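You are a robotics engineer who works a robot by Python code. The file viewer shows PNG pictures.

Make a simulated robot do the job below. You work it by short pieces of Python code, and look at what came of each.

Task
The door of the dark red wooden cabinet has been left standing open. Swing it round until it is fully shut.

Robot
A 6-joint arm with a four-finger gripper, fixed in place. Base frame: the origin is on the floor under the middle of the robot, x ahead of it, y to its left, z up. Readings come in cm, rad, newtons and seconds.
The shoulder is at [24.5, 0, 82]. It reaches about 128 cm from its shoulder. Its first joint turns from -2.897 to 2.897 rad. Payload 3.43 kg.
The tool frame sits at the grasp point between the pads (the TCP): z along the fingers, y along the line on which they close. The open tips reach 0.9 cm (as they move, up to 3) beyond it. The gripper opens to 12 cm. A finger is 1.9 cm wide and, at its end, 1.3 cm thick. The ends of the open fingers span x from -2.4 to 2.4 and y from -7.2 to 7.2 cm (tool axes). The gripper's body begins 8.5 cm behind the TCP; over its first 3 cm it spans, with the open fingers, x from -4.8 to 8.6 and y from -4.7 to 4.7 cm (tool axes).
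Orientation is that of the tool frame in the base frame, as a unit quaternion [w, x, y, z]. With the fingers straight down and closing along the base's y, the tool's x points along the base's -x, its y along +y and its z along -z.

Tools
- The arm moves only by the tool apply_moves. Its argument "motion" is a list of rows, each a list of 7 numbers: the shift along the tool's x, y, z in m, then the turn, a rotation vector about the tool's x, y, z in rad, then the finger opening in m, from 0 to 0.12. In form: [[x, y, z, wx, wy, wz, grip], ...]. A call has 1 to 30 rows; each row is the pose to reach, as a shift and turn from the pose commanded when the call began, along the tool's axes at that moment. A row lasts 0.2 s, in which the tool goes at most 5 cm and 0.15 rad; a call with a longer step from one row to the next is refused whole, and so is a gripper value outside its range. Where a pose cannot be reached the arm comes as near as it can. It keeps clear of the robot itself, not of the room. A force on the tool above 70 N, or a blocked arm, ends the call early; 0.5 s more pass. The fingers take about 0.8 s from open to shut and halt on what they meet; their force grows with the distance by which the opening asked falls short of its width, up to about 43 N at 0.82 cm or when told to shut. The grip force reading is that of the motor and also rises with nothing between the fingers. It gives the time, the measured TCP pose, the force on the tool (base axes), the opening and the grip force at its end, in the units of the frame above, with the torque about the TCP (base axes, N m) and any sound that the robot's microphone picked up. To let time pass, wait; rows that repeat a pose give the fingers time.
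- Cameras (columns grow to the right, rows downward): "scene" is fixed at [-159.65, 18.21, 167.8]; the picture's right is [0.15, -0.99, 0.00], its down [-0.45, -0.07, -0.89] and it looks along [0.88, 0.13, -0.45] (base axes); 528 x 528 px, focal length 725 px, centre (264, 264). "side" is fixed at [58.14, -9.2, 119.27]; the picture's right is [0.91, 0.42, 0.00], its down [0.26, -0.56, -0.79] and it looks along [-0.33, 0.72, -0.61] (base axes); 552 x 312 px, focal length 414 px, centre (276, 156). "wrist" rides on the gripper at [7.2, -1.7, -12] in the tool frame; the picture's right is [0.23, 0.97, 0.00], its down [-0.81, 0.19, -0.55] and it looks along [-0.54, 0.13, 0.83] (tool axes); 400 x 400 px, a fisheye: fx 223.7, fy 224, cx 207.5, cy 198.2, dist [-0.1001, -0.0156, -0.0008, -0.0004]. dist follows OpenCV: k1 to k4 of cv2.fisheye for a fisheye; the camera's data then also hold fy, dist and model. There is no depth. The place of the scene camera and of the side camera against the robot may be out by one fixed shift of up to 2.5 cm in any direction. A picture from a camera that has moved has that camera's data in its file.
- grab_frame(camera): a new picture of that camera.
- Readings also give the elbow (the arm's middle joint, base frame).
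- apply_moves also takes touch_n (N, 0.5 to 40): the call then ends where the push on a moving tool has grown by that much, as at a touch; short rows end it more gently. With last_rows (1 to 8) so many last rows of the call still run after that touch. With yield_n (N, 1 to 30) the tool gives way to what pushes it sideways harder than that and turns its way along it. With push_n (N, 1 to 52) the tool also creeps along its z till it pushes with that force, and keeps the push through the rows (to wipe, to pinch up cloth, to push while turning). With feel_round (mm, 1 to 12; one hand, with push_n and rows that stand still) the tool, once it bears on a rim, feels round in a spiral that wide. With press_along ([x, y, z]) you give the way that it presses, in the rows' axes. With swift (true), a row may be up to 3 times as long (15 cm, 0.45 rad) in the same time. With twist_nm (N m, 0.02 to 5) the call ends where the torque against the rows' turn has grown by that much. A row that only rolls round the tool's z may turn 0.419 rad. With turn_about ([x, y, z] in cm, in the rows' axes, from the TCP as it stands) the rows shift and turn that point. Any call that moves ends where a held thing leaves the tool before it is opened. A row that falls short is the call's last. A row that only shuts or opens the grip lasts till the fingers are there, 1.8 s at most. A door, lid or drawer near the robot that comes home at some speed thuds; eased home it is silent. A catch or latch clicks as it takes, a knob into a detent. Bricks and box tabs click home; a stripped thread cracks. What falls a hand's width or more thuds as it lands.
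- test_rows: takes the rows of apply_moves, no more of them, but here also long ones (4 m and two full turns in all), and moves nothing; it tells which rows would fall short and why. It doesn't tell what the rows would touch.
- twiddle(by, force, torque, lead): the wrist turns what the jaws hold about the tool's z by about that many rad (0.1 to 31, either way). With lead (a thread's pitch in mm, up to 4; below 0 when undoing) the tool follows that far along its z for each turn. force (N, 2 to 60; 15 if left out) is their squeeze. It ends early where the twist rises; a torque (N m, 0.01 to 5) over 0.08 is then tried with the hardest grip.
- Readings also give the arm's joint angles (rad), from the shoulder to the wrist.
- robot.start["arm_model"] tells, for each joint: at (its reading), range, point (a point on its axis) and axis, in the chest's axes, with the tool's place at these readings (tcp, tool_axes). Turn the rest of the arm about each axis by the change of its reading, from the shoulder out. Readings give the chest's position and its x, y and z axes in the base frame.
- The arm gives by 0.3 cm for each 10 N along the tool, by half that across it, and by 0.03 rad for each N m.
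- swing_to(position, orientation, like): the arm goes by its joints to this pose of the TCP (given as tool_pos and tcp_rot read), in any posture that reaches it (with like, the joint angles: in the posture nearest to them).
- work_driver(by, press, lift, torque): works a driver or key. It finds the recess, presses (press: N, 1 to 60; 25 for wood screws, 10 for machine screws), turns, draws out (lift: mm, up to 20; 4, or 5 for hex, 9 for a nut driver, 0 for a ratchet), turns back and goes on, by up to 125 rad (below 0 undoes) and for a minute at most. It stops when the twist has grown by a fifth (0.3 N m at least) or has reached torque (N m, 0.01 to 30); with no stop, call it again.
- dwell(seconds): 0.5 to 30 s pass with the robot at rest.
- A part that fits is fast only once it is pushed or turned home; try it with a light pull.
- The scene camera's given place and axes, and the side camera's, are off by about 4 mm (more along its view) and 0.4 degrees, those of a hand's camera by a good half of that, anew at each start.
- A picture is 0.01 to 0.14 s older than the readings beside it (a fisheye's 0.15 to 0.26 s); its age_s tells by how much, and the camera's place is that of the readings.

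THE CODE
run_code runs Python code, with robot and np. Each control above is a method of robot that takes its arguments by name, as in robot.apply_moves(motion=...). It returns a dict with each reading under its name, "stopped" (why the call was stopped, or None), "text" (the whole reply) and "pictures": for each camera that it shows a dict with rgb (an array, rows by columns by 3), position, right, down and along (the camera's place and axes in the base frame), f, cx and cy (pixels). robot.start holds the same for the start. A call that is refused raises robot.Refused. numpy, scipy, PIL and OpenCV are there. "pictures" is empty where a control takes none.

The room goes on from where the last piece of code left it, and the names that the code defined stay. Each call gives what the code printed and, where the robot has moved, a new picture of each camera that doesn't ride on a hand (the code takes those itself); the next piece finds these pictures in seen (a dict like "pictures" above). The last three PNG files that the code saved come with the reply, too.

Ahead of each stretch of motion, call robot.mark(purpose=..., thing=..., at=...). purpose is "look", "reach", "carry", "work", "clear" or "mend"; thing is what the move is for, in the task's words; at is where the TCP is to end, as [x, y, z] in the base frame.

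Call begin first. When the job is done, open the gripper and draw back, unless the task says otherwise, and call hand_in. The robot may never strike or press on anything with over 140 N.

Request:
begin()

```text
The code runs in /workdir/runs/start0.
time_s: 0.0
tool_pos: [-4.25, 52.95, 78.69]
tcp_rot: [0.001, 0.001, 1.0, 0.001]
force: [0.6, -0.6, 0.1]
wrist_torque: [-0.03, -0.03, 0.01]
grip_width: 11.97
grip_force: 0.0
joint angles: [-2.089, 0.316, 0.0, 2.213, -0.012, 1.574, 2.091]
elbow: [16.98, 13.48, 129.55]
chest position: [25.54, 0.03, 81.67]
chest axes: [[0.9999, -0.0002, -0.0131], [0.0002, 1.0, -0.0001], [0.0131, 0.0001, 0.9999]]
at 0 s; pictures: scene, side
```

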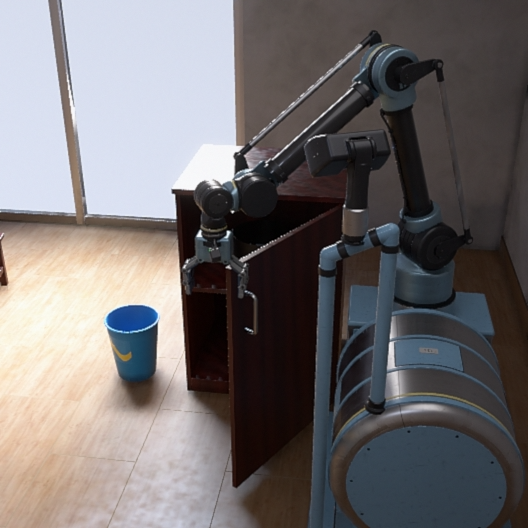

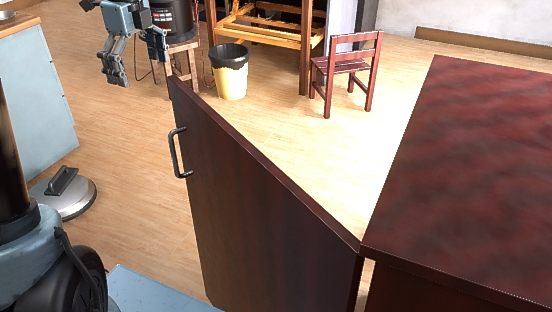

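```python
from PIL import Image
import cv2
print(robot.start.keys())
for k,v in robot.start.items():
    if k not in('pictures',): print(k,v)
P={}
for c in ['scene','side','wrist']:
    r=robot.grab_frame(camera=c)
    p=r['pictures'][c]; P[c]=p
    print(c,{k:v for k,v in p.items() if k!='rgb'})
    im=Image.fromarray(p['rgb']); s=2 if c=='scene' else 3 if c=='side' else 2
    im=im.resize((im.width*s,im.height*s),Image.LANCZOS); im.save(c+'0.png')
```

```text
dict_keys(['stopped', 'text', 'time_s', 'tool_pos', 'tcp_rot', 'force', 'wrist_torque', 'grip_width', 'grip_force', 'joint angles', 'elbow', 'chest position', 'chest axes', 'pictures', 'arm_model'])
stopped None
text time_s: 0.0
tool_pos: [-4.25, 52.95, 78.69]
tcp_rot: [0.001, 0.001, 1.0, 0.001]
force: [0.6, -0.6, 0.1]
wrist_torque: [-0.03, -0.03, 0.01]
grip_width: 11.97
grip_force: 0.0
joint angles: [-2.089, 0.316, 0.0, 2.213, -0.012, 1.574, 2.091]
elbow: [16.98, 13.48, 129.55]
chest position: [25.54, 0.03, 81.67]
chest axes: [[0.9999, -0.0002, -0.0131], [0.0002, 1.0, -0.0001], [0.0131, 0.0001, 0.9999]]
time_s 0.0
tool_pos [-4.25, 52.95, 78.69]
tcp_rot [0.001, 0.001, 1.0, 0.001]
force [0.6, -0.6, 0.1]
wrist_torque [-0.03, -0.03, 0.01]
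grip_width 11.97
grip_force 0.0
joint angles [-2.089, 0.316, 0.0, 2.213, -0.012, 1.574, 2.091]
elbow [16.98, 13.48, 129.55]
chest position [25.54, 0.03, 81.67]
chest axes [[0.9999, -0.0002, -0.0131], [0.0002, 1.0, -0.0001], [0.0131, 0.0001, 0.9999]]
arm_model {'at': [-2.08933, 0.31573, 0.0, 2.21255, -0.01204, 1.57464, 2.09021], 'range': [[-2.86234, 2.86234], [-0.90757, 1.46608], [0.0, 0.0], [0.48869, 2.9147], [-2.86234, 2.86234], [-2.00713, 2.00713], [-3.00197, 3.00197]], 'point': [[-0.87, 0.0, -15.66], [-1.08, -0.01, 0.34], [-3.57, 4.02, 14.52], [-9.37, 13.42, 47.59], [-26.56, 44.16, 20.92], [-31.51, 52.85, 20.86], [-31.35, 52.87, 14.36]], 'axis': [[0.0131, 0.0001, -0.9999], [0.0, 0.0, 0.0], [0.0, 0.0, 0.0], [0.0, 0.0, 0.0], [-0.4956, 0.8685, -0.0065], [-0.8682, -0.4956, -0.0234], [0.0255, 0.0027, -0.9997]], 'slides': [False, False, False, False, False, False, False], 'tcp': [-30.89, 52.91, -3.44], 'tool_axes': [[-0.9997, 0.0008, -0.0255], [0.0007, 1.0, 0.0027], [0.0255, 0.0027, -0.9997]]}
scene {'position': array([-159.65,   18.21,  167.8 ]), 'right': array([ 0.146 , -0.9893,  0.    ]), 'down': array([-0.4481, -0.0661, -0.8915]), 'along': array([ 0.882 ,  0.1302, -0.453 ]), 'f': 725.3, 'cx': 264.0, 'cy': 264.0, 'age_s': 0.046}
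side {'position': array([ 58.14,  -9.2 , 119.27]), 'right': array([0.9072, 0.4206, 0.    ]), 'down': array([ 0.2576, -0.5555, -0.7906]), 'along': array([-0.3326,  0.7172, -0.6123]), 'f': 413.6, 'cx': 276.0, 'cy': 156.0, 'age_s': 0.045}
wrist {'position': array([-11.5 ,  51.16,  90.64]), 'right': array([-0.23  ,  0.9732,  0.0031]), 'down': array([0.8106, 0.1898, 0.554 ]), 'along': array([ 0.5385,  0.13  , -0.8325]), 'f': 223.7, 'cx': 207.5, 'cy': 198.2, 'fy': 224.0, 'dist': array([-0.1001, -0.0156, -0.0008, -0.0004]), 'model': 'fisheye', 'age_s': 0.185}
at 0 s; pictures: scene0.png, side0.png, wrist0.png
```

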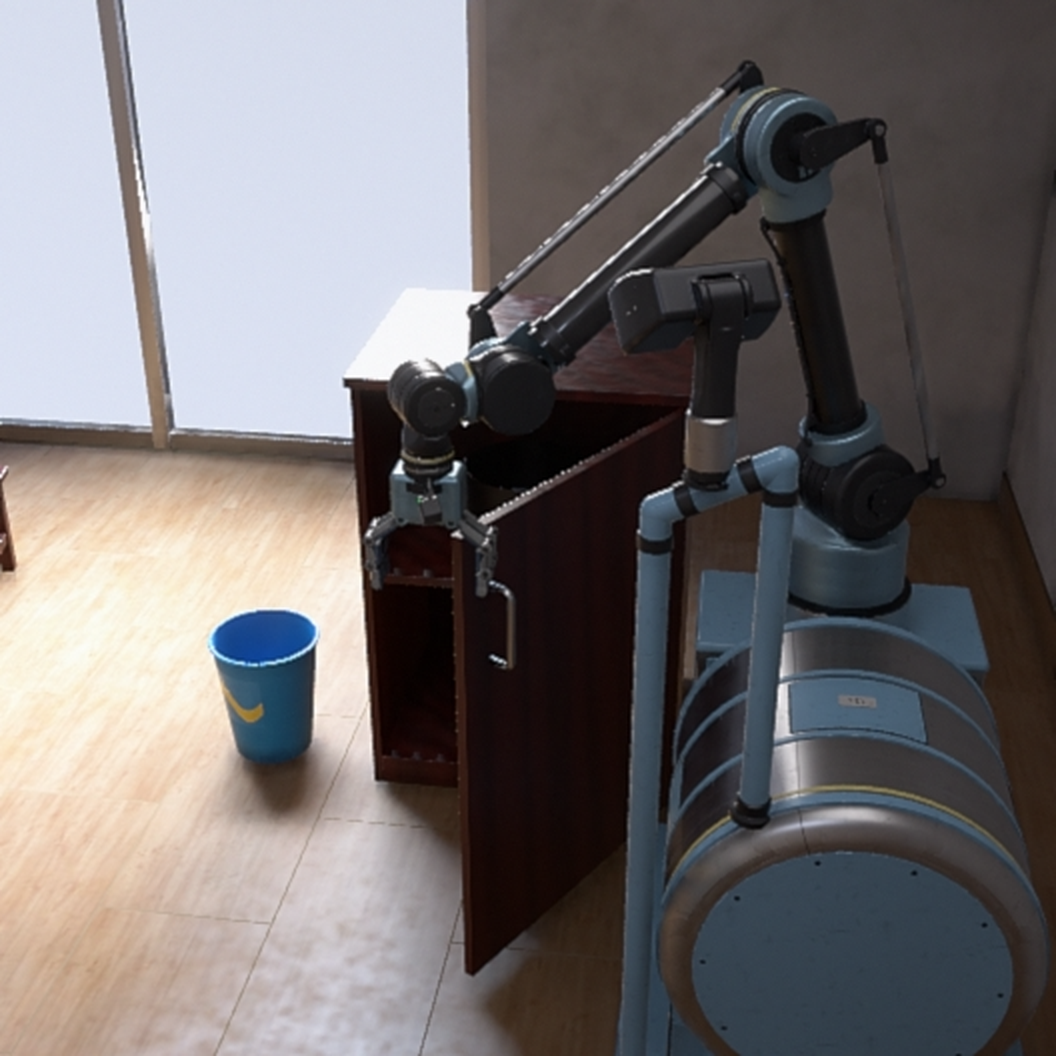

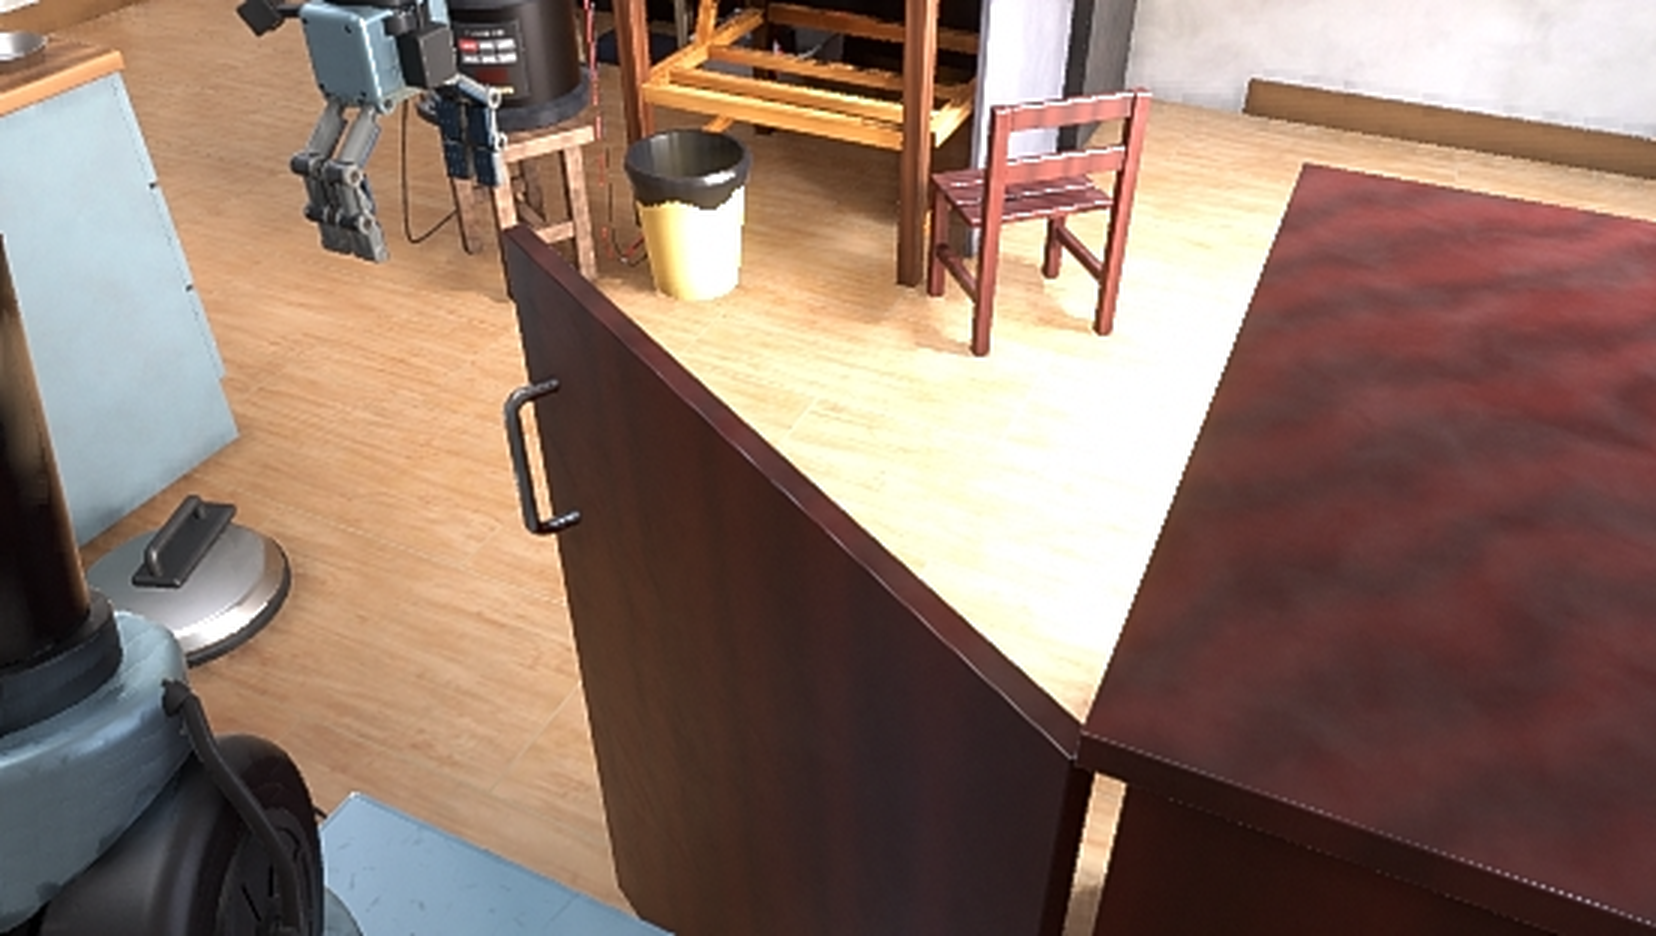

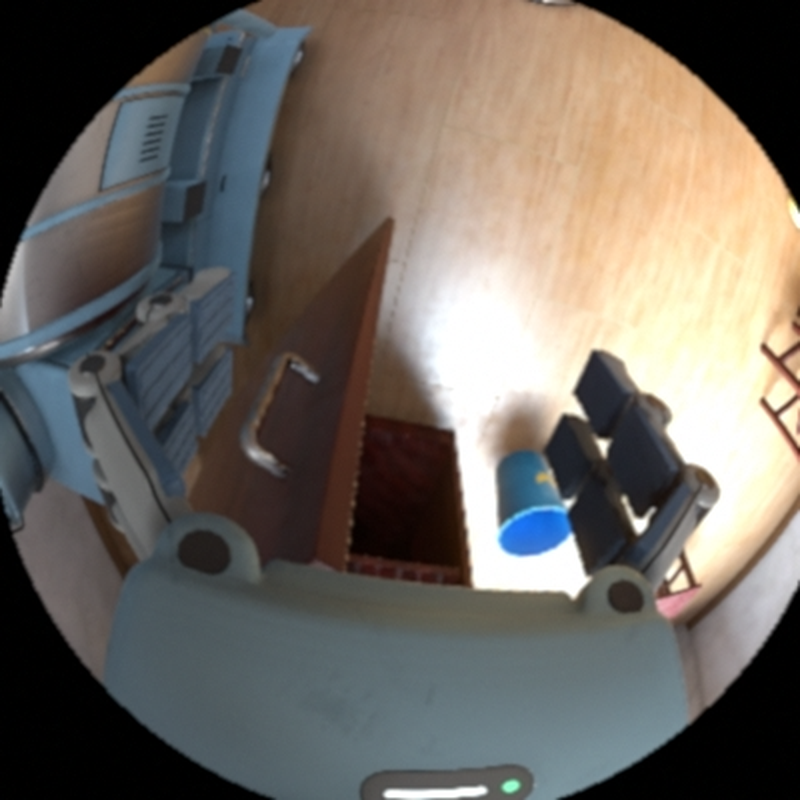

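```python
def ray(p,u,v):
    if p.get('model')=='fisheye':
        K=np.array([[p['f'],0,p['cx']],[0,p['fy'],p['cy']],[0,0,1.]])
        x,y=cv2.fisheye.undistortPoints(np.array([[[u,v]]],float),K,np.array(p['dist']))[0,0]
    else:
        x=(u-p['cx'])/p['f']; y=(v-p['cy'])/p['f']
    d=p['along']+x*p['right']+y*p['down']
    return np.array(p['position'],float),d/np.linalg.norm(d)
def tri(*rs):
    A=np.zeros((3,3));b=np.zeros(3)
    for o,d in rs:
        M=np.eye(3)-np.outer(d,d);A+=M;b+=M@o
    X=np.linalg.solve(A,b)
    return X.round(2),[round(float(np.linalg.norm(np.cross(X-o,d))),2) for o,d in rs]
def onz(r,z):
    o,d=r; return (o+d*(z-o[2])/d[2]).round(2)
def proj(p,X):
    d=np.array(X,float)-p['position']; x,y,z=d@p['right'],d@p['down'],d@p['along']
    if p.get('model')=='fisheye':
        K=np.array([[p['f'],0,p['cx']],[0,p['fy'],p['cy']],[0,0,1.]])
        return cv2.fisheye.distortPoints(np.array([[[x/z,y/z]]]),K,np.array(p['dist']))[0,0]
    return np.array([p['cx']+p['f']*x/z,p['cy']+p['f']*y/z])
def crop(p,box,s,name,g=1.0):
    a=(255*(p['rgb']/255.)**g).astype(np.uint8)
    im=Image.fromarray(a).crop(box); im.resize((im.width*s,im.height*s),Image.BICUBIC).save(name)
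S,D,W=P['scene'],P['side'],P['wrist']
print('free top outer',tri(ray(S,464/2,537/2),ray(D,503/3,233/3)))
print('top far front',tri(ray(S,344/2,379/2),ray(D,1303/3,164/3)))
print('hinge',tri(ray(S,690/2,405/2),ray(D,1072/3,757/3)))
print('handle top',tri(ray(S,492/2,585/2),ray(D,556/3,385/3),ray(W,285/2,470/2)))
print('handle bot',tri(ray(S,492/2,660/2),ray(D,578/3,517/3),ray(W,317/2,380/2)))
print('door bottom',tri(ray(S,470/2,973/2),ray(W,392/2,216/2)))
print('cab floor corner',onz(ray(S,376/2,780/2),0))
crop(S,(160,130,380,330),5,'a.png',0.55)
crop(S,(160,300,380,500),5,'b.png',0.55)
crop(W,(90,90,290,310),5,'c.png',0.6)
```

```text
free top outer (array([ 6.07, 50.97, 80.51]), [0.28, 0.28])
top far front (array([53.94, 79.79, 82.74]), [0.19, 0.19])
hinge (array([53.75, 23.52, 81.35]), [0.62, 0.62])
handle top (array([10.09, 47.99, 70.72]), [0.79, 0.51, 1.13])
handle bot (array([10.21, 48.09, 58.83]), [0.64, 0.44, 0.88])
door bottom (array([ 3.89, 50.97,  7.06]), [0.33, 0.33])
cab floor corner [58.11 79.6   0.  ]
at 0 s; pictures: a.png, b.png, c.png
```

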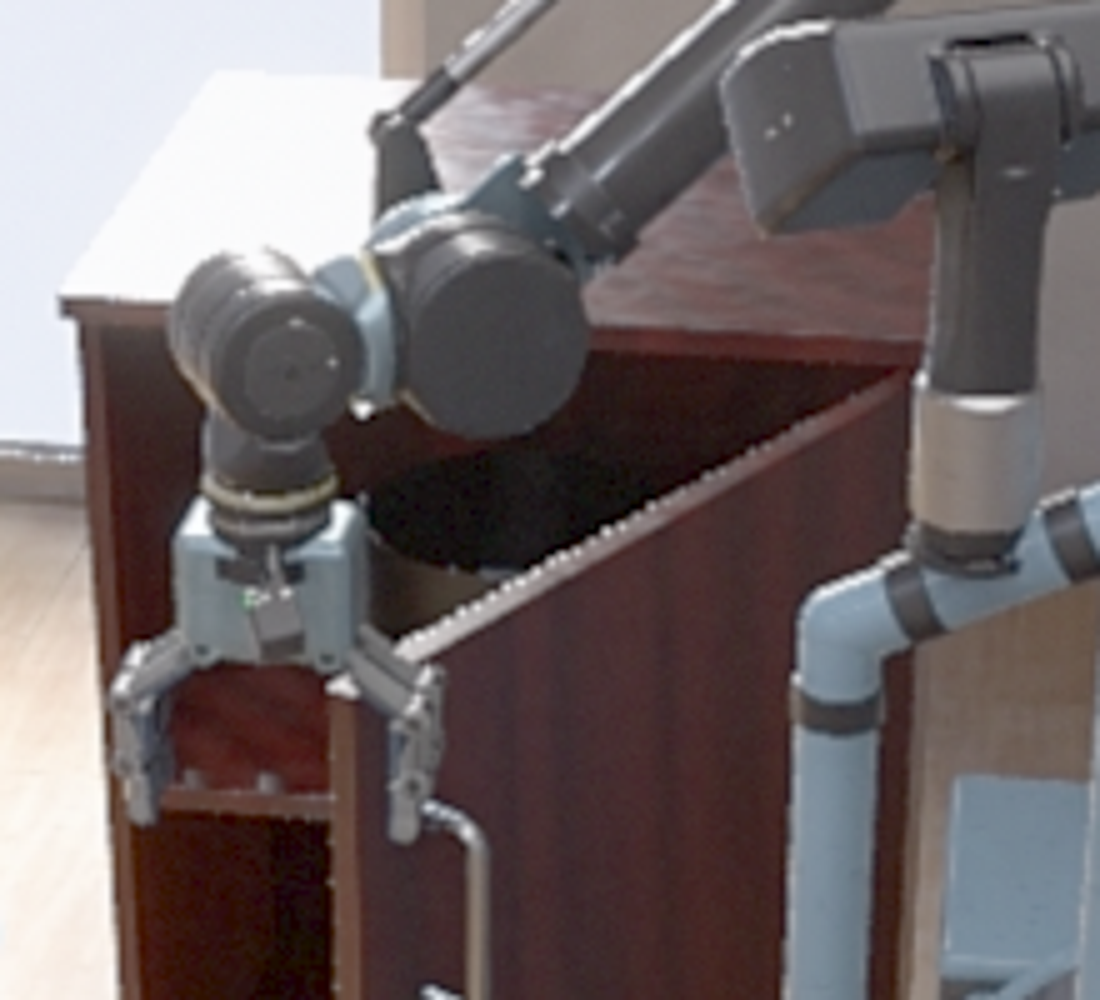

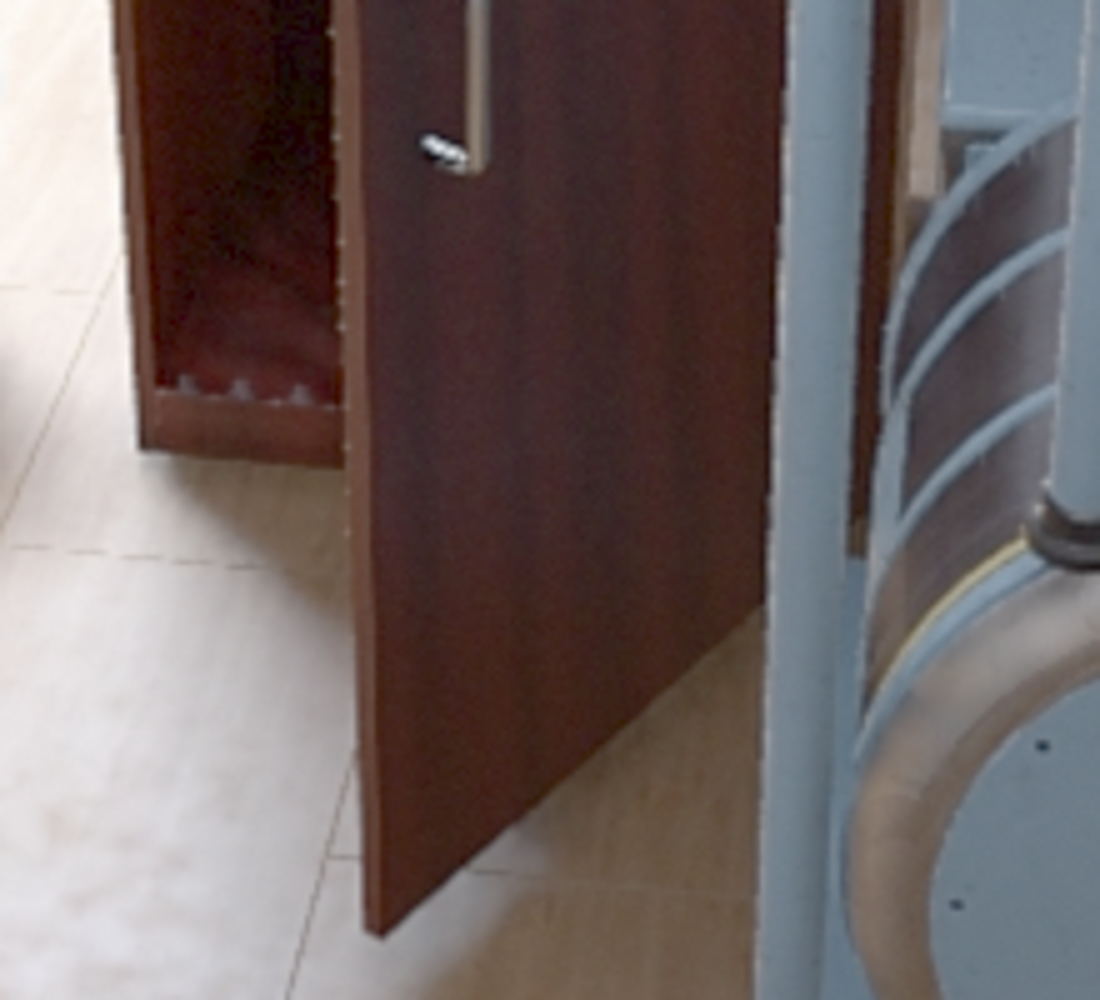

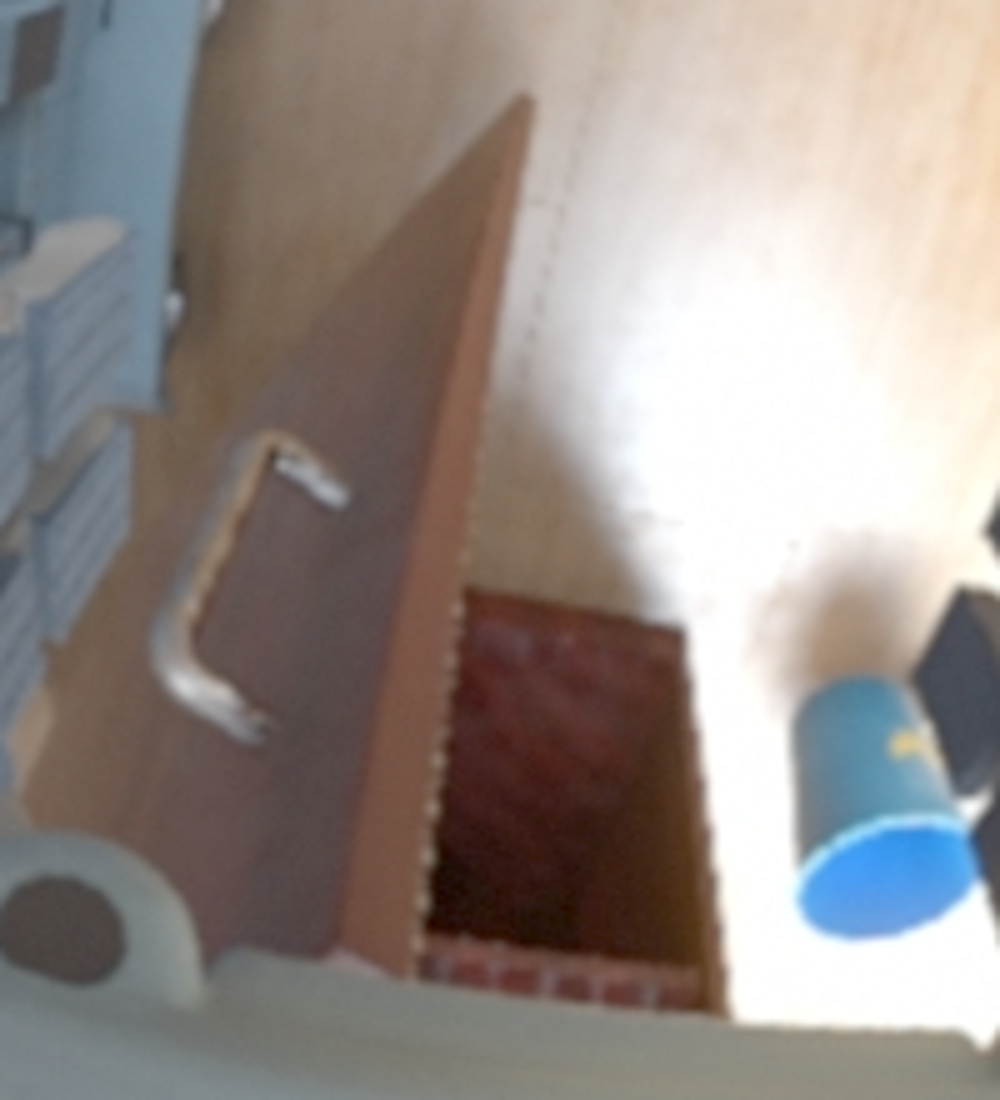

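```python
from PIL import ImageDraw
from scipy.spatial.transform import Rotation as Rot
def Rq(q): return Rot.from_quat([q[1],q[2],q[3],q[0]]).as_matrix()
def overlay(p,box,s,name,pts,g=1.0):
    a=(255*(p['rgb']/255.)**g).astype(np.uint8)
    im=Image.fromarray(a).crop(box); im=im.resize((im.width*s,im.height*s),Image.BICUBIC); d=ImageDraw.Draw(im)
    for X in pts:
        u,v=proj(p,X); u=(u-box[0])*s; v=(v-box[1])*s
        d.ellipse([u-3,v-3,u+3,v+3],fill=(0,255,0))
    im.save(name)
p0=np.array(robot.start['tool_pos']);R0=Rq(robot.start['tcp_rot'])
pts=[p0+R0@np.array([x,y,0.9]) for x in(-2.4,2.4) for y in(-7.2,-6,6,7.2)]
overlay(D,(80,0,200,110),9,'a.png',pts,0.8)
overlay(S,(170,220,270,310),10,'b.png',pts,0.6)
crop(D,(320,210,420,312),10,'c.png',0.55)
```

```text
at 0 s; pictures: a.png, b.png, c.png
```

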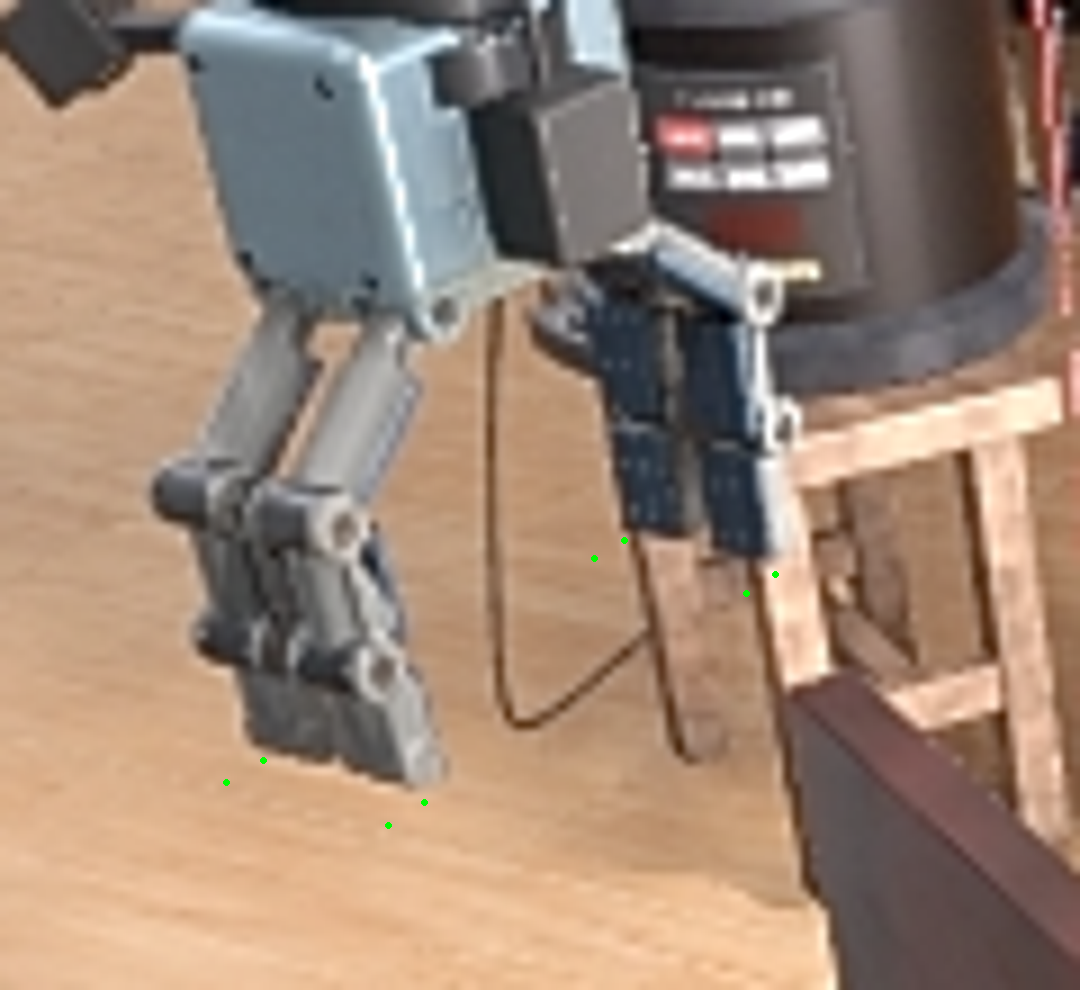

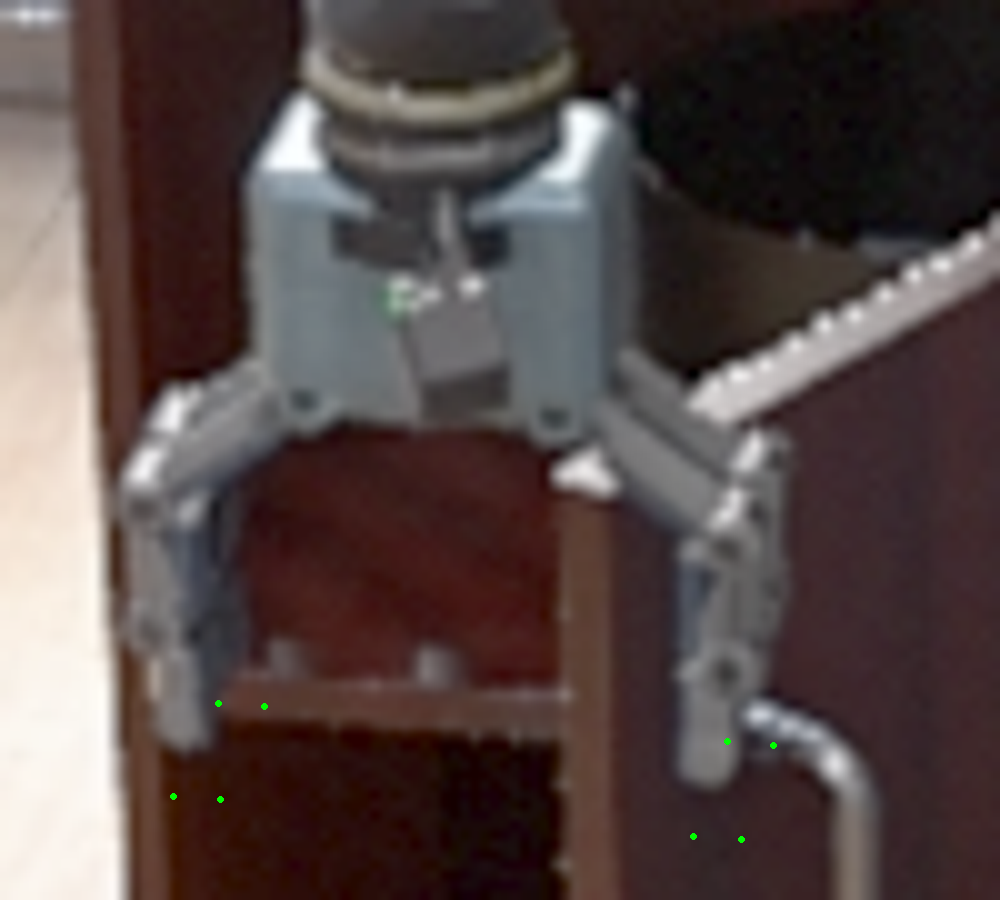

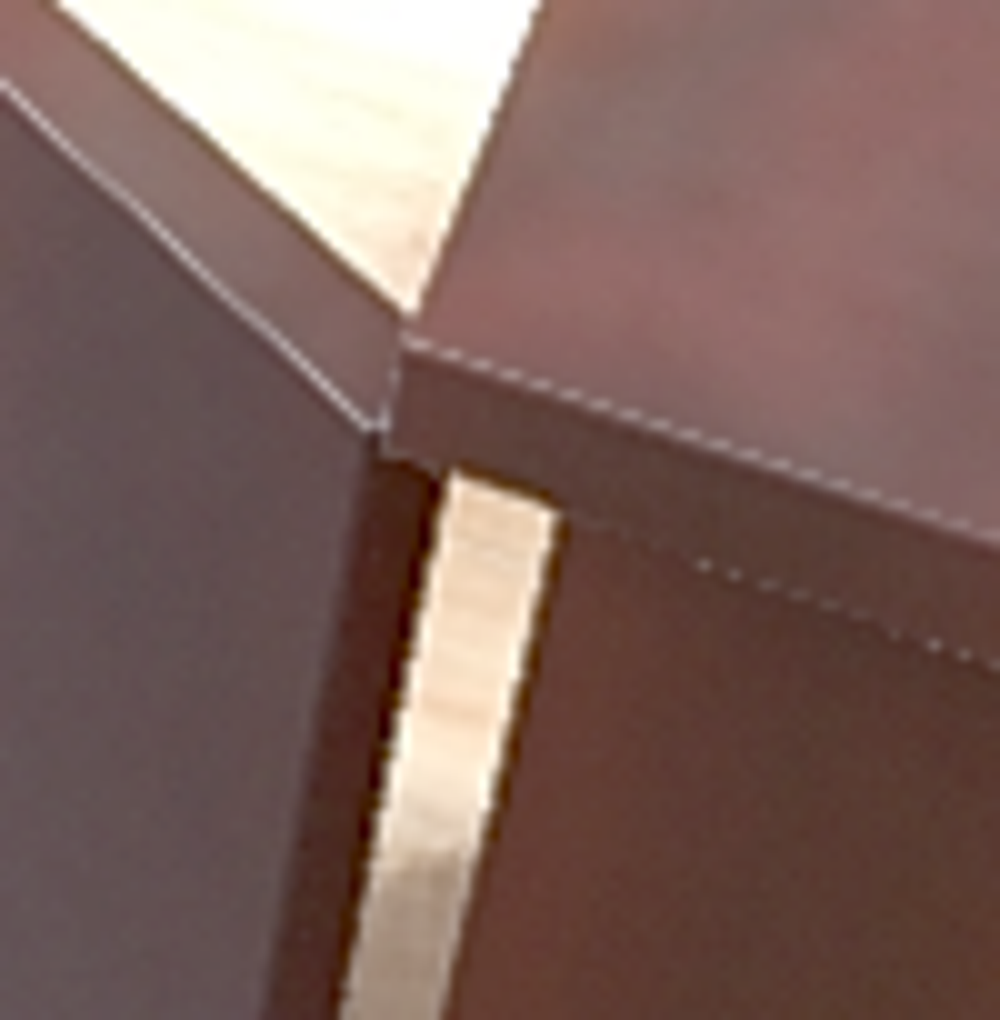

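```python
from scipy.optimize import least_squares
obs=[(S,p0+R0@np.array([2.4,-6.6,.9]),(170+70.6,220+78.5)),(S,p0+R0@np.array([2.4,6.6,.9]),(170+18.5,220+75.0)),
     (D,p0+R0@np.array([-2.4,-6.6,.9]),(80+426/9,779/9)),(D,p0+R0@np.array([-2.4,6.6,.9]),(80+778/9,548/9))]
f=least_squares(lambda s:np.concatenate([proj(p,X+s)-np.array(uv) for p,X,uv in obs]),np.zeros(3)); sh=f.x;print('shift',sh,f.fun)
def cor(p): q=dict(p); q['position']=np.array(p['position'])-sh; return q
Sc,Dc=cor(S),cor(D)
ft=tri(ray(Sc,170+61.5,220+49.5),ray(Dc,80+787/9,692/9));print('free top outer',ft)
print('free top inner',tri(ray(Sc,170+55.5,220+48.2),ray(Dc,80+845/9,672/9)))
tf=tri(ray(Sc,160+58/5,130+296/5),ray(Dc,1303/3,164/3));print('top far front',tf)
print('handle top',tri(ray(Sc,170+75,220+71.5),ray(Dc,556/3,385/3),ray(W,90+262/5,90+732/5)))
print('handle bot',tri(ray(Sc,160+425/5,300+143/5),ray(Dc,578/3,517/3),ray(W,90+342/5,90+498/5)))
print('bottom outer',tri(ray(Sc,160+383/5,300+938/5),ray(W,90+524/5,90+93/5)))
zt=ft[0][2]
print('hinge outer top',onz(ray(Dc,320+37.2,210+43.2),zt))
print('top near corner',onz(ray(Dc,320+40.3,210+34),tf[0][2]))
# wrist rays on the free edge (vertical line)
for uv in [(90+338/5,90+945/5),(90+415/5,90+965/5),(90+405/5,90+550/5)]:
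    o,d=ray(W,*uv); print('edge az',(o+d*(ft[0][0]-o[0])/d[0]).round(2))
```

```text
shift [0.58724245 0.30913196 0.98796346] [ 0.24939449  0.57791395  0.32182921  0.10946812  0.04260424 -0.51655858
  0.36814251 -0.13125938]
free top outer (array([ 5.22, 50.82, 79.45]), [0.16, 0.16])
free top inner (array([ 5.68, 52.46, 79.39]), [0.25, 0.25])
top far front (array([53.37, 79.59, 81.77]), [0.25, 0.25])
handle top (array([10.01, 47.8 , 70.13]), [0.63, 0.25, 0.51])
handle bot (array([10.05, 47.9 , 58.19]), [0.68, 0.32, 0.49])
bottom outer (array([ 4.76, 50.5 ,  4.25]), [0.29, 0.29])
hinge outer top [52.98 23.05 79.45]
top near corner [53.21 22.52 81.77]
edge az [ 5.22 50.58 79.36]
edge az [ 5.22 52.   79.48]
edge az [ 5.22 50.33 66.88]
at 0 s; pictures: none, as the robot has not moved
```

```python
from scipy.spatial.transform import Slerp
H=np.array([53.1,23.1]); TH0=np.radians(150.1); RP=44.; ZP=76.0; TILT=np.radians(25)
def dpose(th,off,r=RP,z=ZP):
    u=np.array([np.cos(th),np.sin(th),0]); n=np.array([-np.sin(th),np.cos(th),0]); ez=np.array([0,0,1.])
    p=np.array([*H,z])+r*u+off*n
    tz=-n*np.sin(TILT)-ez*np.cos(TILT); tx=n*np.cos(TILT)-ez*np.sin(TILT)
    return p,np.column_stack([tx,np.cross(tz,tx),tz])
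def rows(base,poses,grips):
    pb,Rb=base
    if np.isscalar(grips): grips=[grips]*len(poses)
    return [[*map(float,Rb.T@(p-pb)/100),*map(float,Rot.from_matrix(Rb.T@R).as_rotvec()),float(g)] for (p,R),g in zip(poses,grips)]
pa,Ra=dpose(TH0,5.8)
N=12; sl=Slerp([0,1],Rot.from_matrix([R0,Ra])); ctrl=np.array([-1.5,43.0,80.0])
app=[]
w=np.array([.4,.8,1,1,1,1,1,1,1,1,.7,.35]); ts=np.cumsum(w)/w.sum(); ts[-1]=1
for t in ts:
    app.append(((1-t)**2*p0+2*t*(1-t)*ctrl+t*t*pa, sl(t).as_matrix()))
n0=np.array([-np.sin(TH0),np.cos(TH0),0]);u0=np.array([np.cos(TH0),np.sin(TH0),0])
for p,R in app: print(p.round(1),'off',round((p-[*H,0])@n0,1),'r',round((p-[*H,0])@u0,1))
arc=[dpose(np.radians(a),3.3) for a in np.linspace(150,88,14)]
print(robot.test_rows(motion=rows((p0,R0),app+arc,0.0))['text'])
print(np.linalg.norm(Rot.from_matrix(R0.T@Ra).as_rotvec())/w.sum())
```

```text
[-4.  52.2 78.8] off 3.3 r 64.0
[-3.5 50.7 78.9] off 4.3 r 62.8
[-2.6 49.  79. ] off 5.3 r 61.2
[-1.5 47.4 79. ] off 6.1 r 59.4
[-0.2 46.  78.9] off 6.7 r 57.6
[ 1.3 44.6 78.7] off 7.1 r 55.6
[ 3.  43.5 78.3] off 7.3 r 53.6
[ 4.9 42.4 77.9] off 7.3 r 51.4
[ 7.1 41.5 77.4] off 7.0 r 49.1
[ 9.4 40.7 76.8] off 6.5 r 46.7
[11.2 40.2 76.3] off 6.1 r 44.9
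[12.1 40.  76. ] off 5.8 r 44.0
every row is in reach
0.11013897111775818
at 0 s; pictures: scene, side
```

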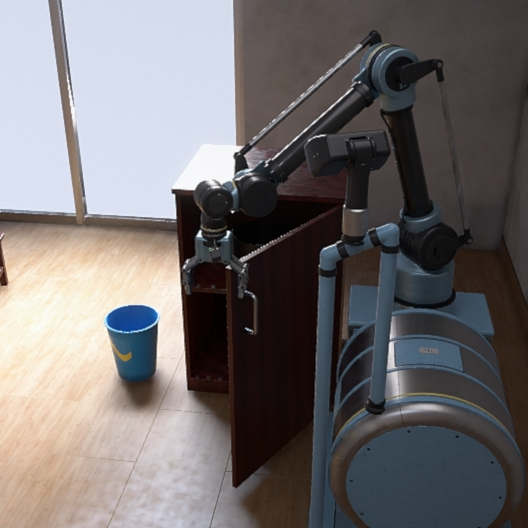

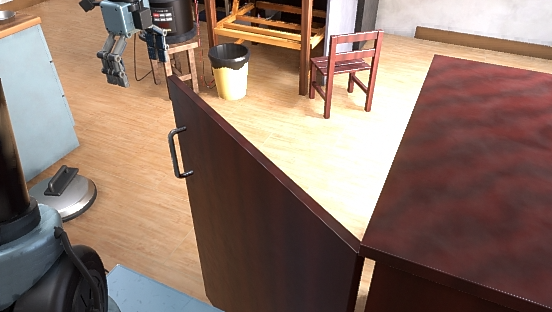

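```python
robot.mark(purpose="reach",thing="door of the dark red wooden cabinet",at=[float(x) for x in pa])
r=robot.apply_moves(motion=rows((p0,R0),app,0.0)); print(r['text'])
cmd=app[-1]
W1=robot.grab_frame(camera='wrist')['pictures']['wrist']; crop(W1,(0,0,400,400),2,'a.png',0.7)
D1=robot.grab_frame(camera='side')['pictures']['side']; crop(D1,(60,0,300,200),4,'b.png',0.7)
S1=robot.grab_frame(camera='scene')['pictures']['scene']; crop(S1,(160,130,380,350),4,'c.png',0.55)
```

```text
time_s: 3.4
tool_pos: [11.73, 40.17, 76.0]
tcp_rot: [0.186, -0.489, 0.845, 0.11]
force: [-1.1, -0.4, 0.0]
wrist_torque: [-0.01, -0.01, -0.01]
grip_width: 0.0
grip_force: 32.0
joint angles: [-2.117, -0.04, 0.0, 2.436, -0.394, 1.372, 1.107]
elbow: [25.37, -1.55, 131.82]
joints allow a turn about the tool's z of: [1.92, -4.014]
chest position: [25.55, 0.03, 81.67]
chest axes: [[0.9999, -0.0002, -0.0131], [0.0002, 1.0, -0.0001], [0.0131, 0.0001, 0.9999]]
at 3 s; pictures: scene, side, a.png, b.png, c.png
```

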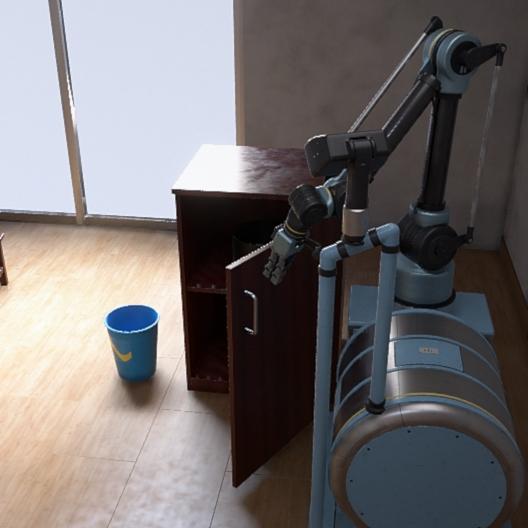

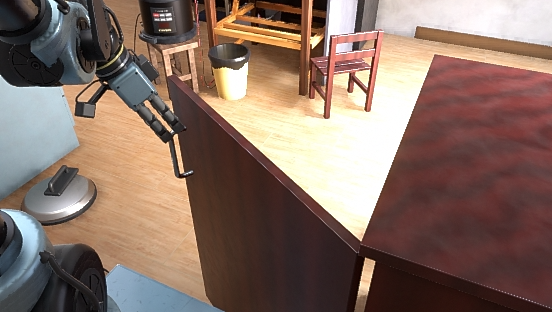

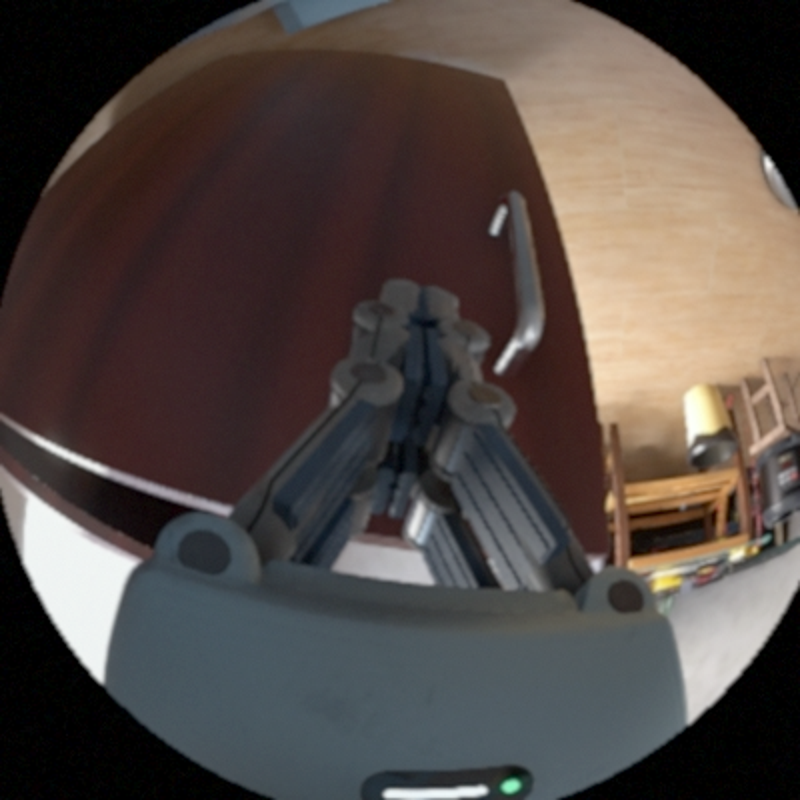

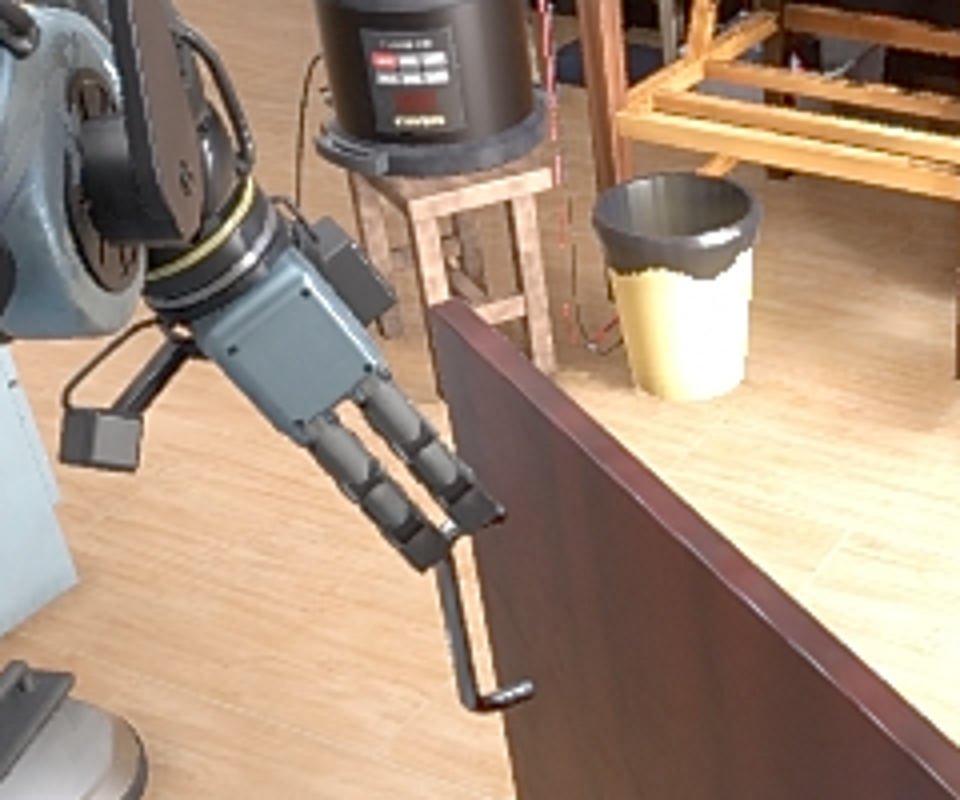

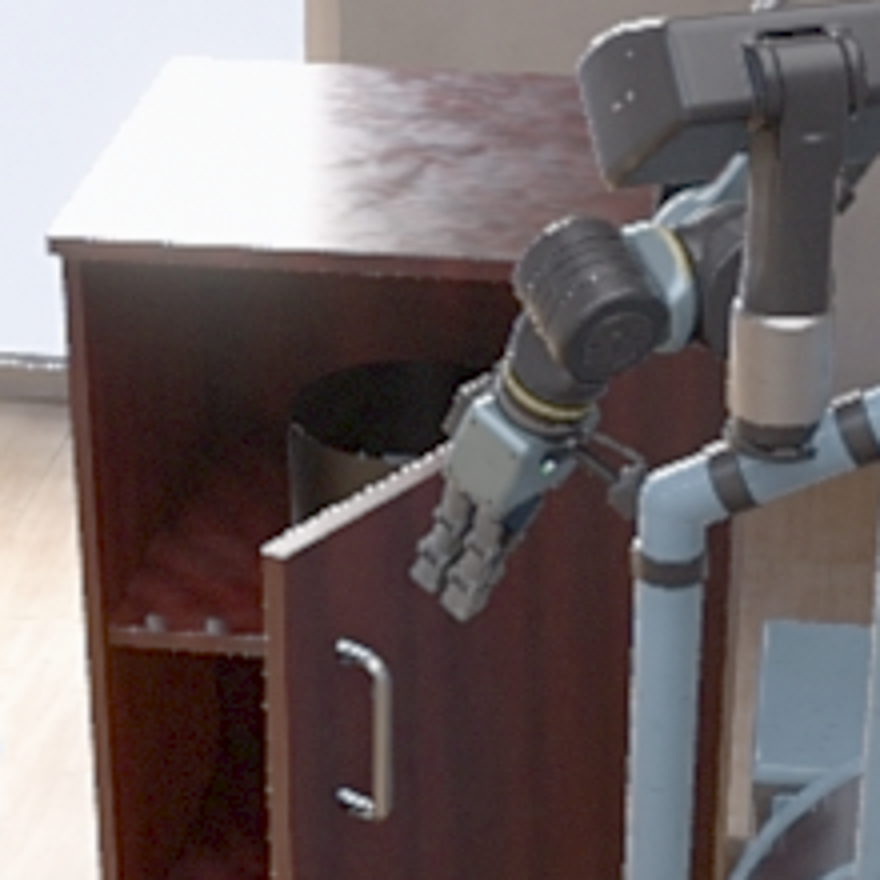

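```python
pm=np.array(r['tool_pos']);Rm=Rq(r['tcp_rot'])
tip=tri(ray(Sc,160+412/4,130+575/4),ray(Dc,60+503/4,515/4)); print('tip in tool',Rm.T@(tip[0]-pm),tip)
OFF=3.3; TH1=np.radians(95)
L=(5.8-OFF)+RP*(TH0-TH1)
w=np.array([.45,.5,.5,.55,.7,.85]+[1]*16+[.9,.75,.6,.45,.3]); ss=np.cumsum(w)/w.sum()*L
push=[dpose(TH0,5.8-s) if s<5.8-OFF else dpose(TH0-(s-(5.8-OFF))/RP,OFF) for s in ss]
robot.mark(purpose="work",thing="door of the dark red wooden cabinet",at=[float(x) for x in push[-1][0]])
r=robot.apply_moves(motion=rows(cmd,push,0.0)); print(r['text'], push[-1][0])
cmd=push[-1]
W1=robot.grab_frame(camera='wrist')['pictures']['wrist']; crop(W1,(0,0,400,400),2,'a.png',0.7)
D1=robot.grab_frame(camera='side')['pictures']['side']; crop(D1,(240,0,552,312),3,'b.png',0.7)
S1=robot.grab_frame(camera='scene')['pictures']['scene']; crop(S1,(130,90,380,420),3,'c.png',0.55)
```

```text
tip in tool [-2.85035446 -0.30699703  3.59762871] (array([14.03, 43.58, 73.94]), [0.46, 0.46])
time_s: 9.2
tool_pos: [45.58, 66.59, 75.9]
tcp_rot: [0.214, -0.044, 0.976, 0.009]
force: [-0.3, 0.5, 0.3]
wrist_torque: [-0.01, 0.03, 0.0]
grip_width: 0.0
grip_force: 32.6
joint angles: [-1.424, 0.464, 0.0, 2.258, -0.435, 1.471, 1.354]
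elbow: [27.94, 22.15, 126.66]
joints allow a turn about the tool's z of: [1.571, -4.363]
chest position: [25.55, 0.03, 81.67]
chest axes: [[0.9999, -0.0001, -0.0132], [0.0001, 1.0, -0.0001], [0.0132, 0.0001, 0.9999]] [45.97770482 66.64495276 76.        ]
at 9 s; pictures: scene, side, a.png, b.png, c.png
```

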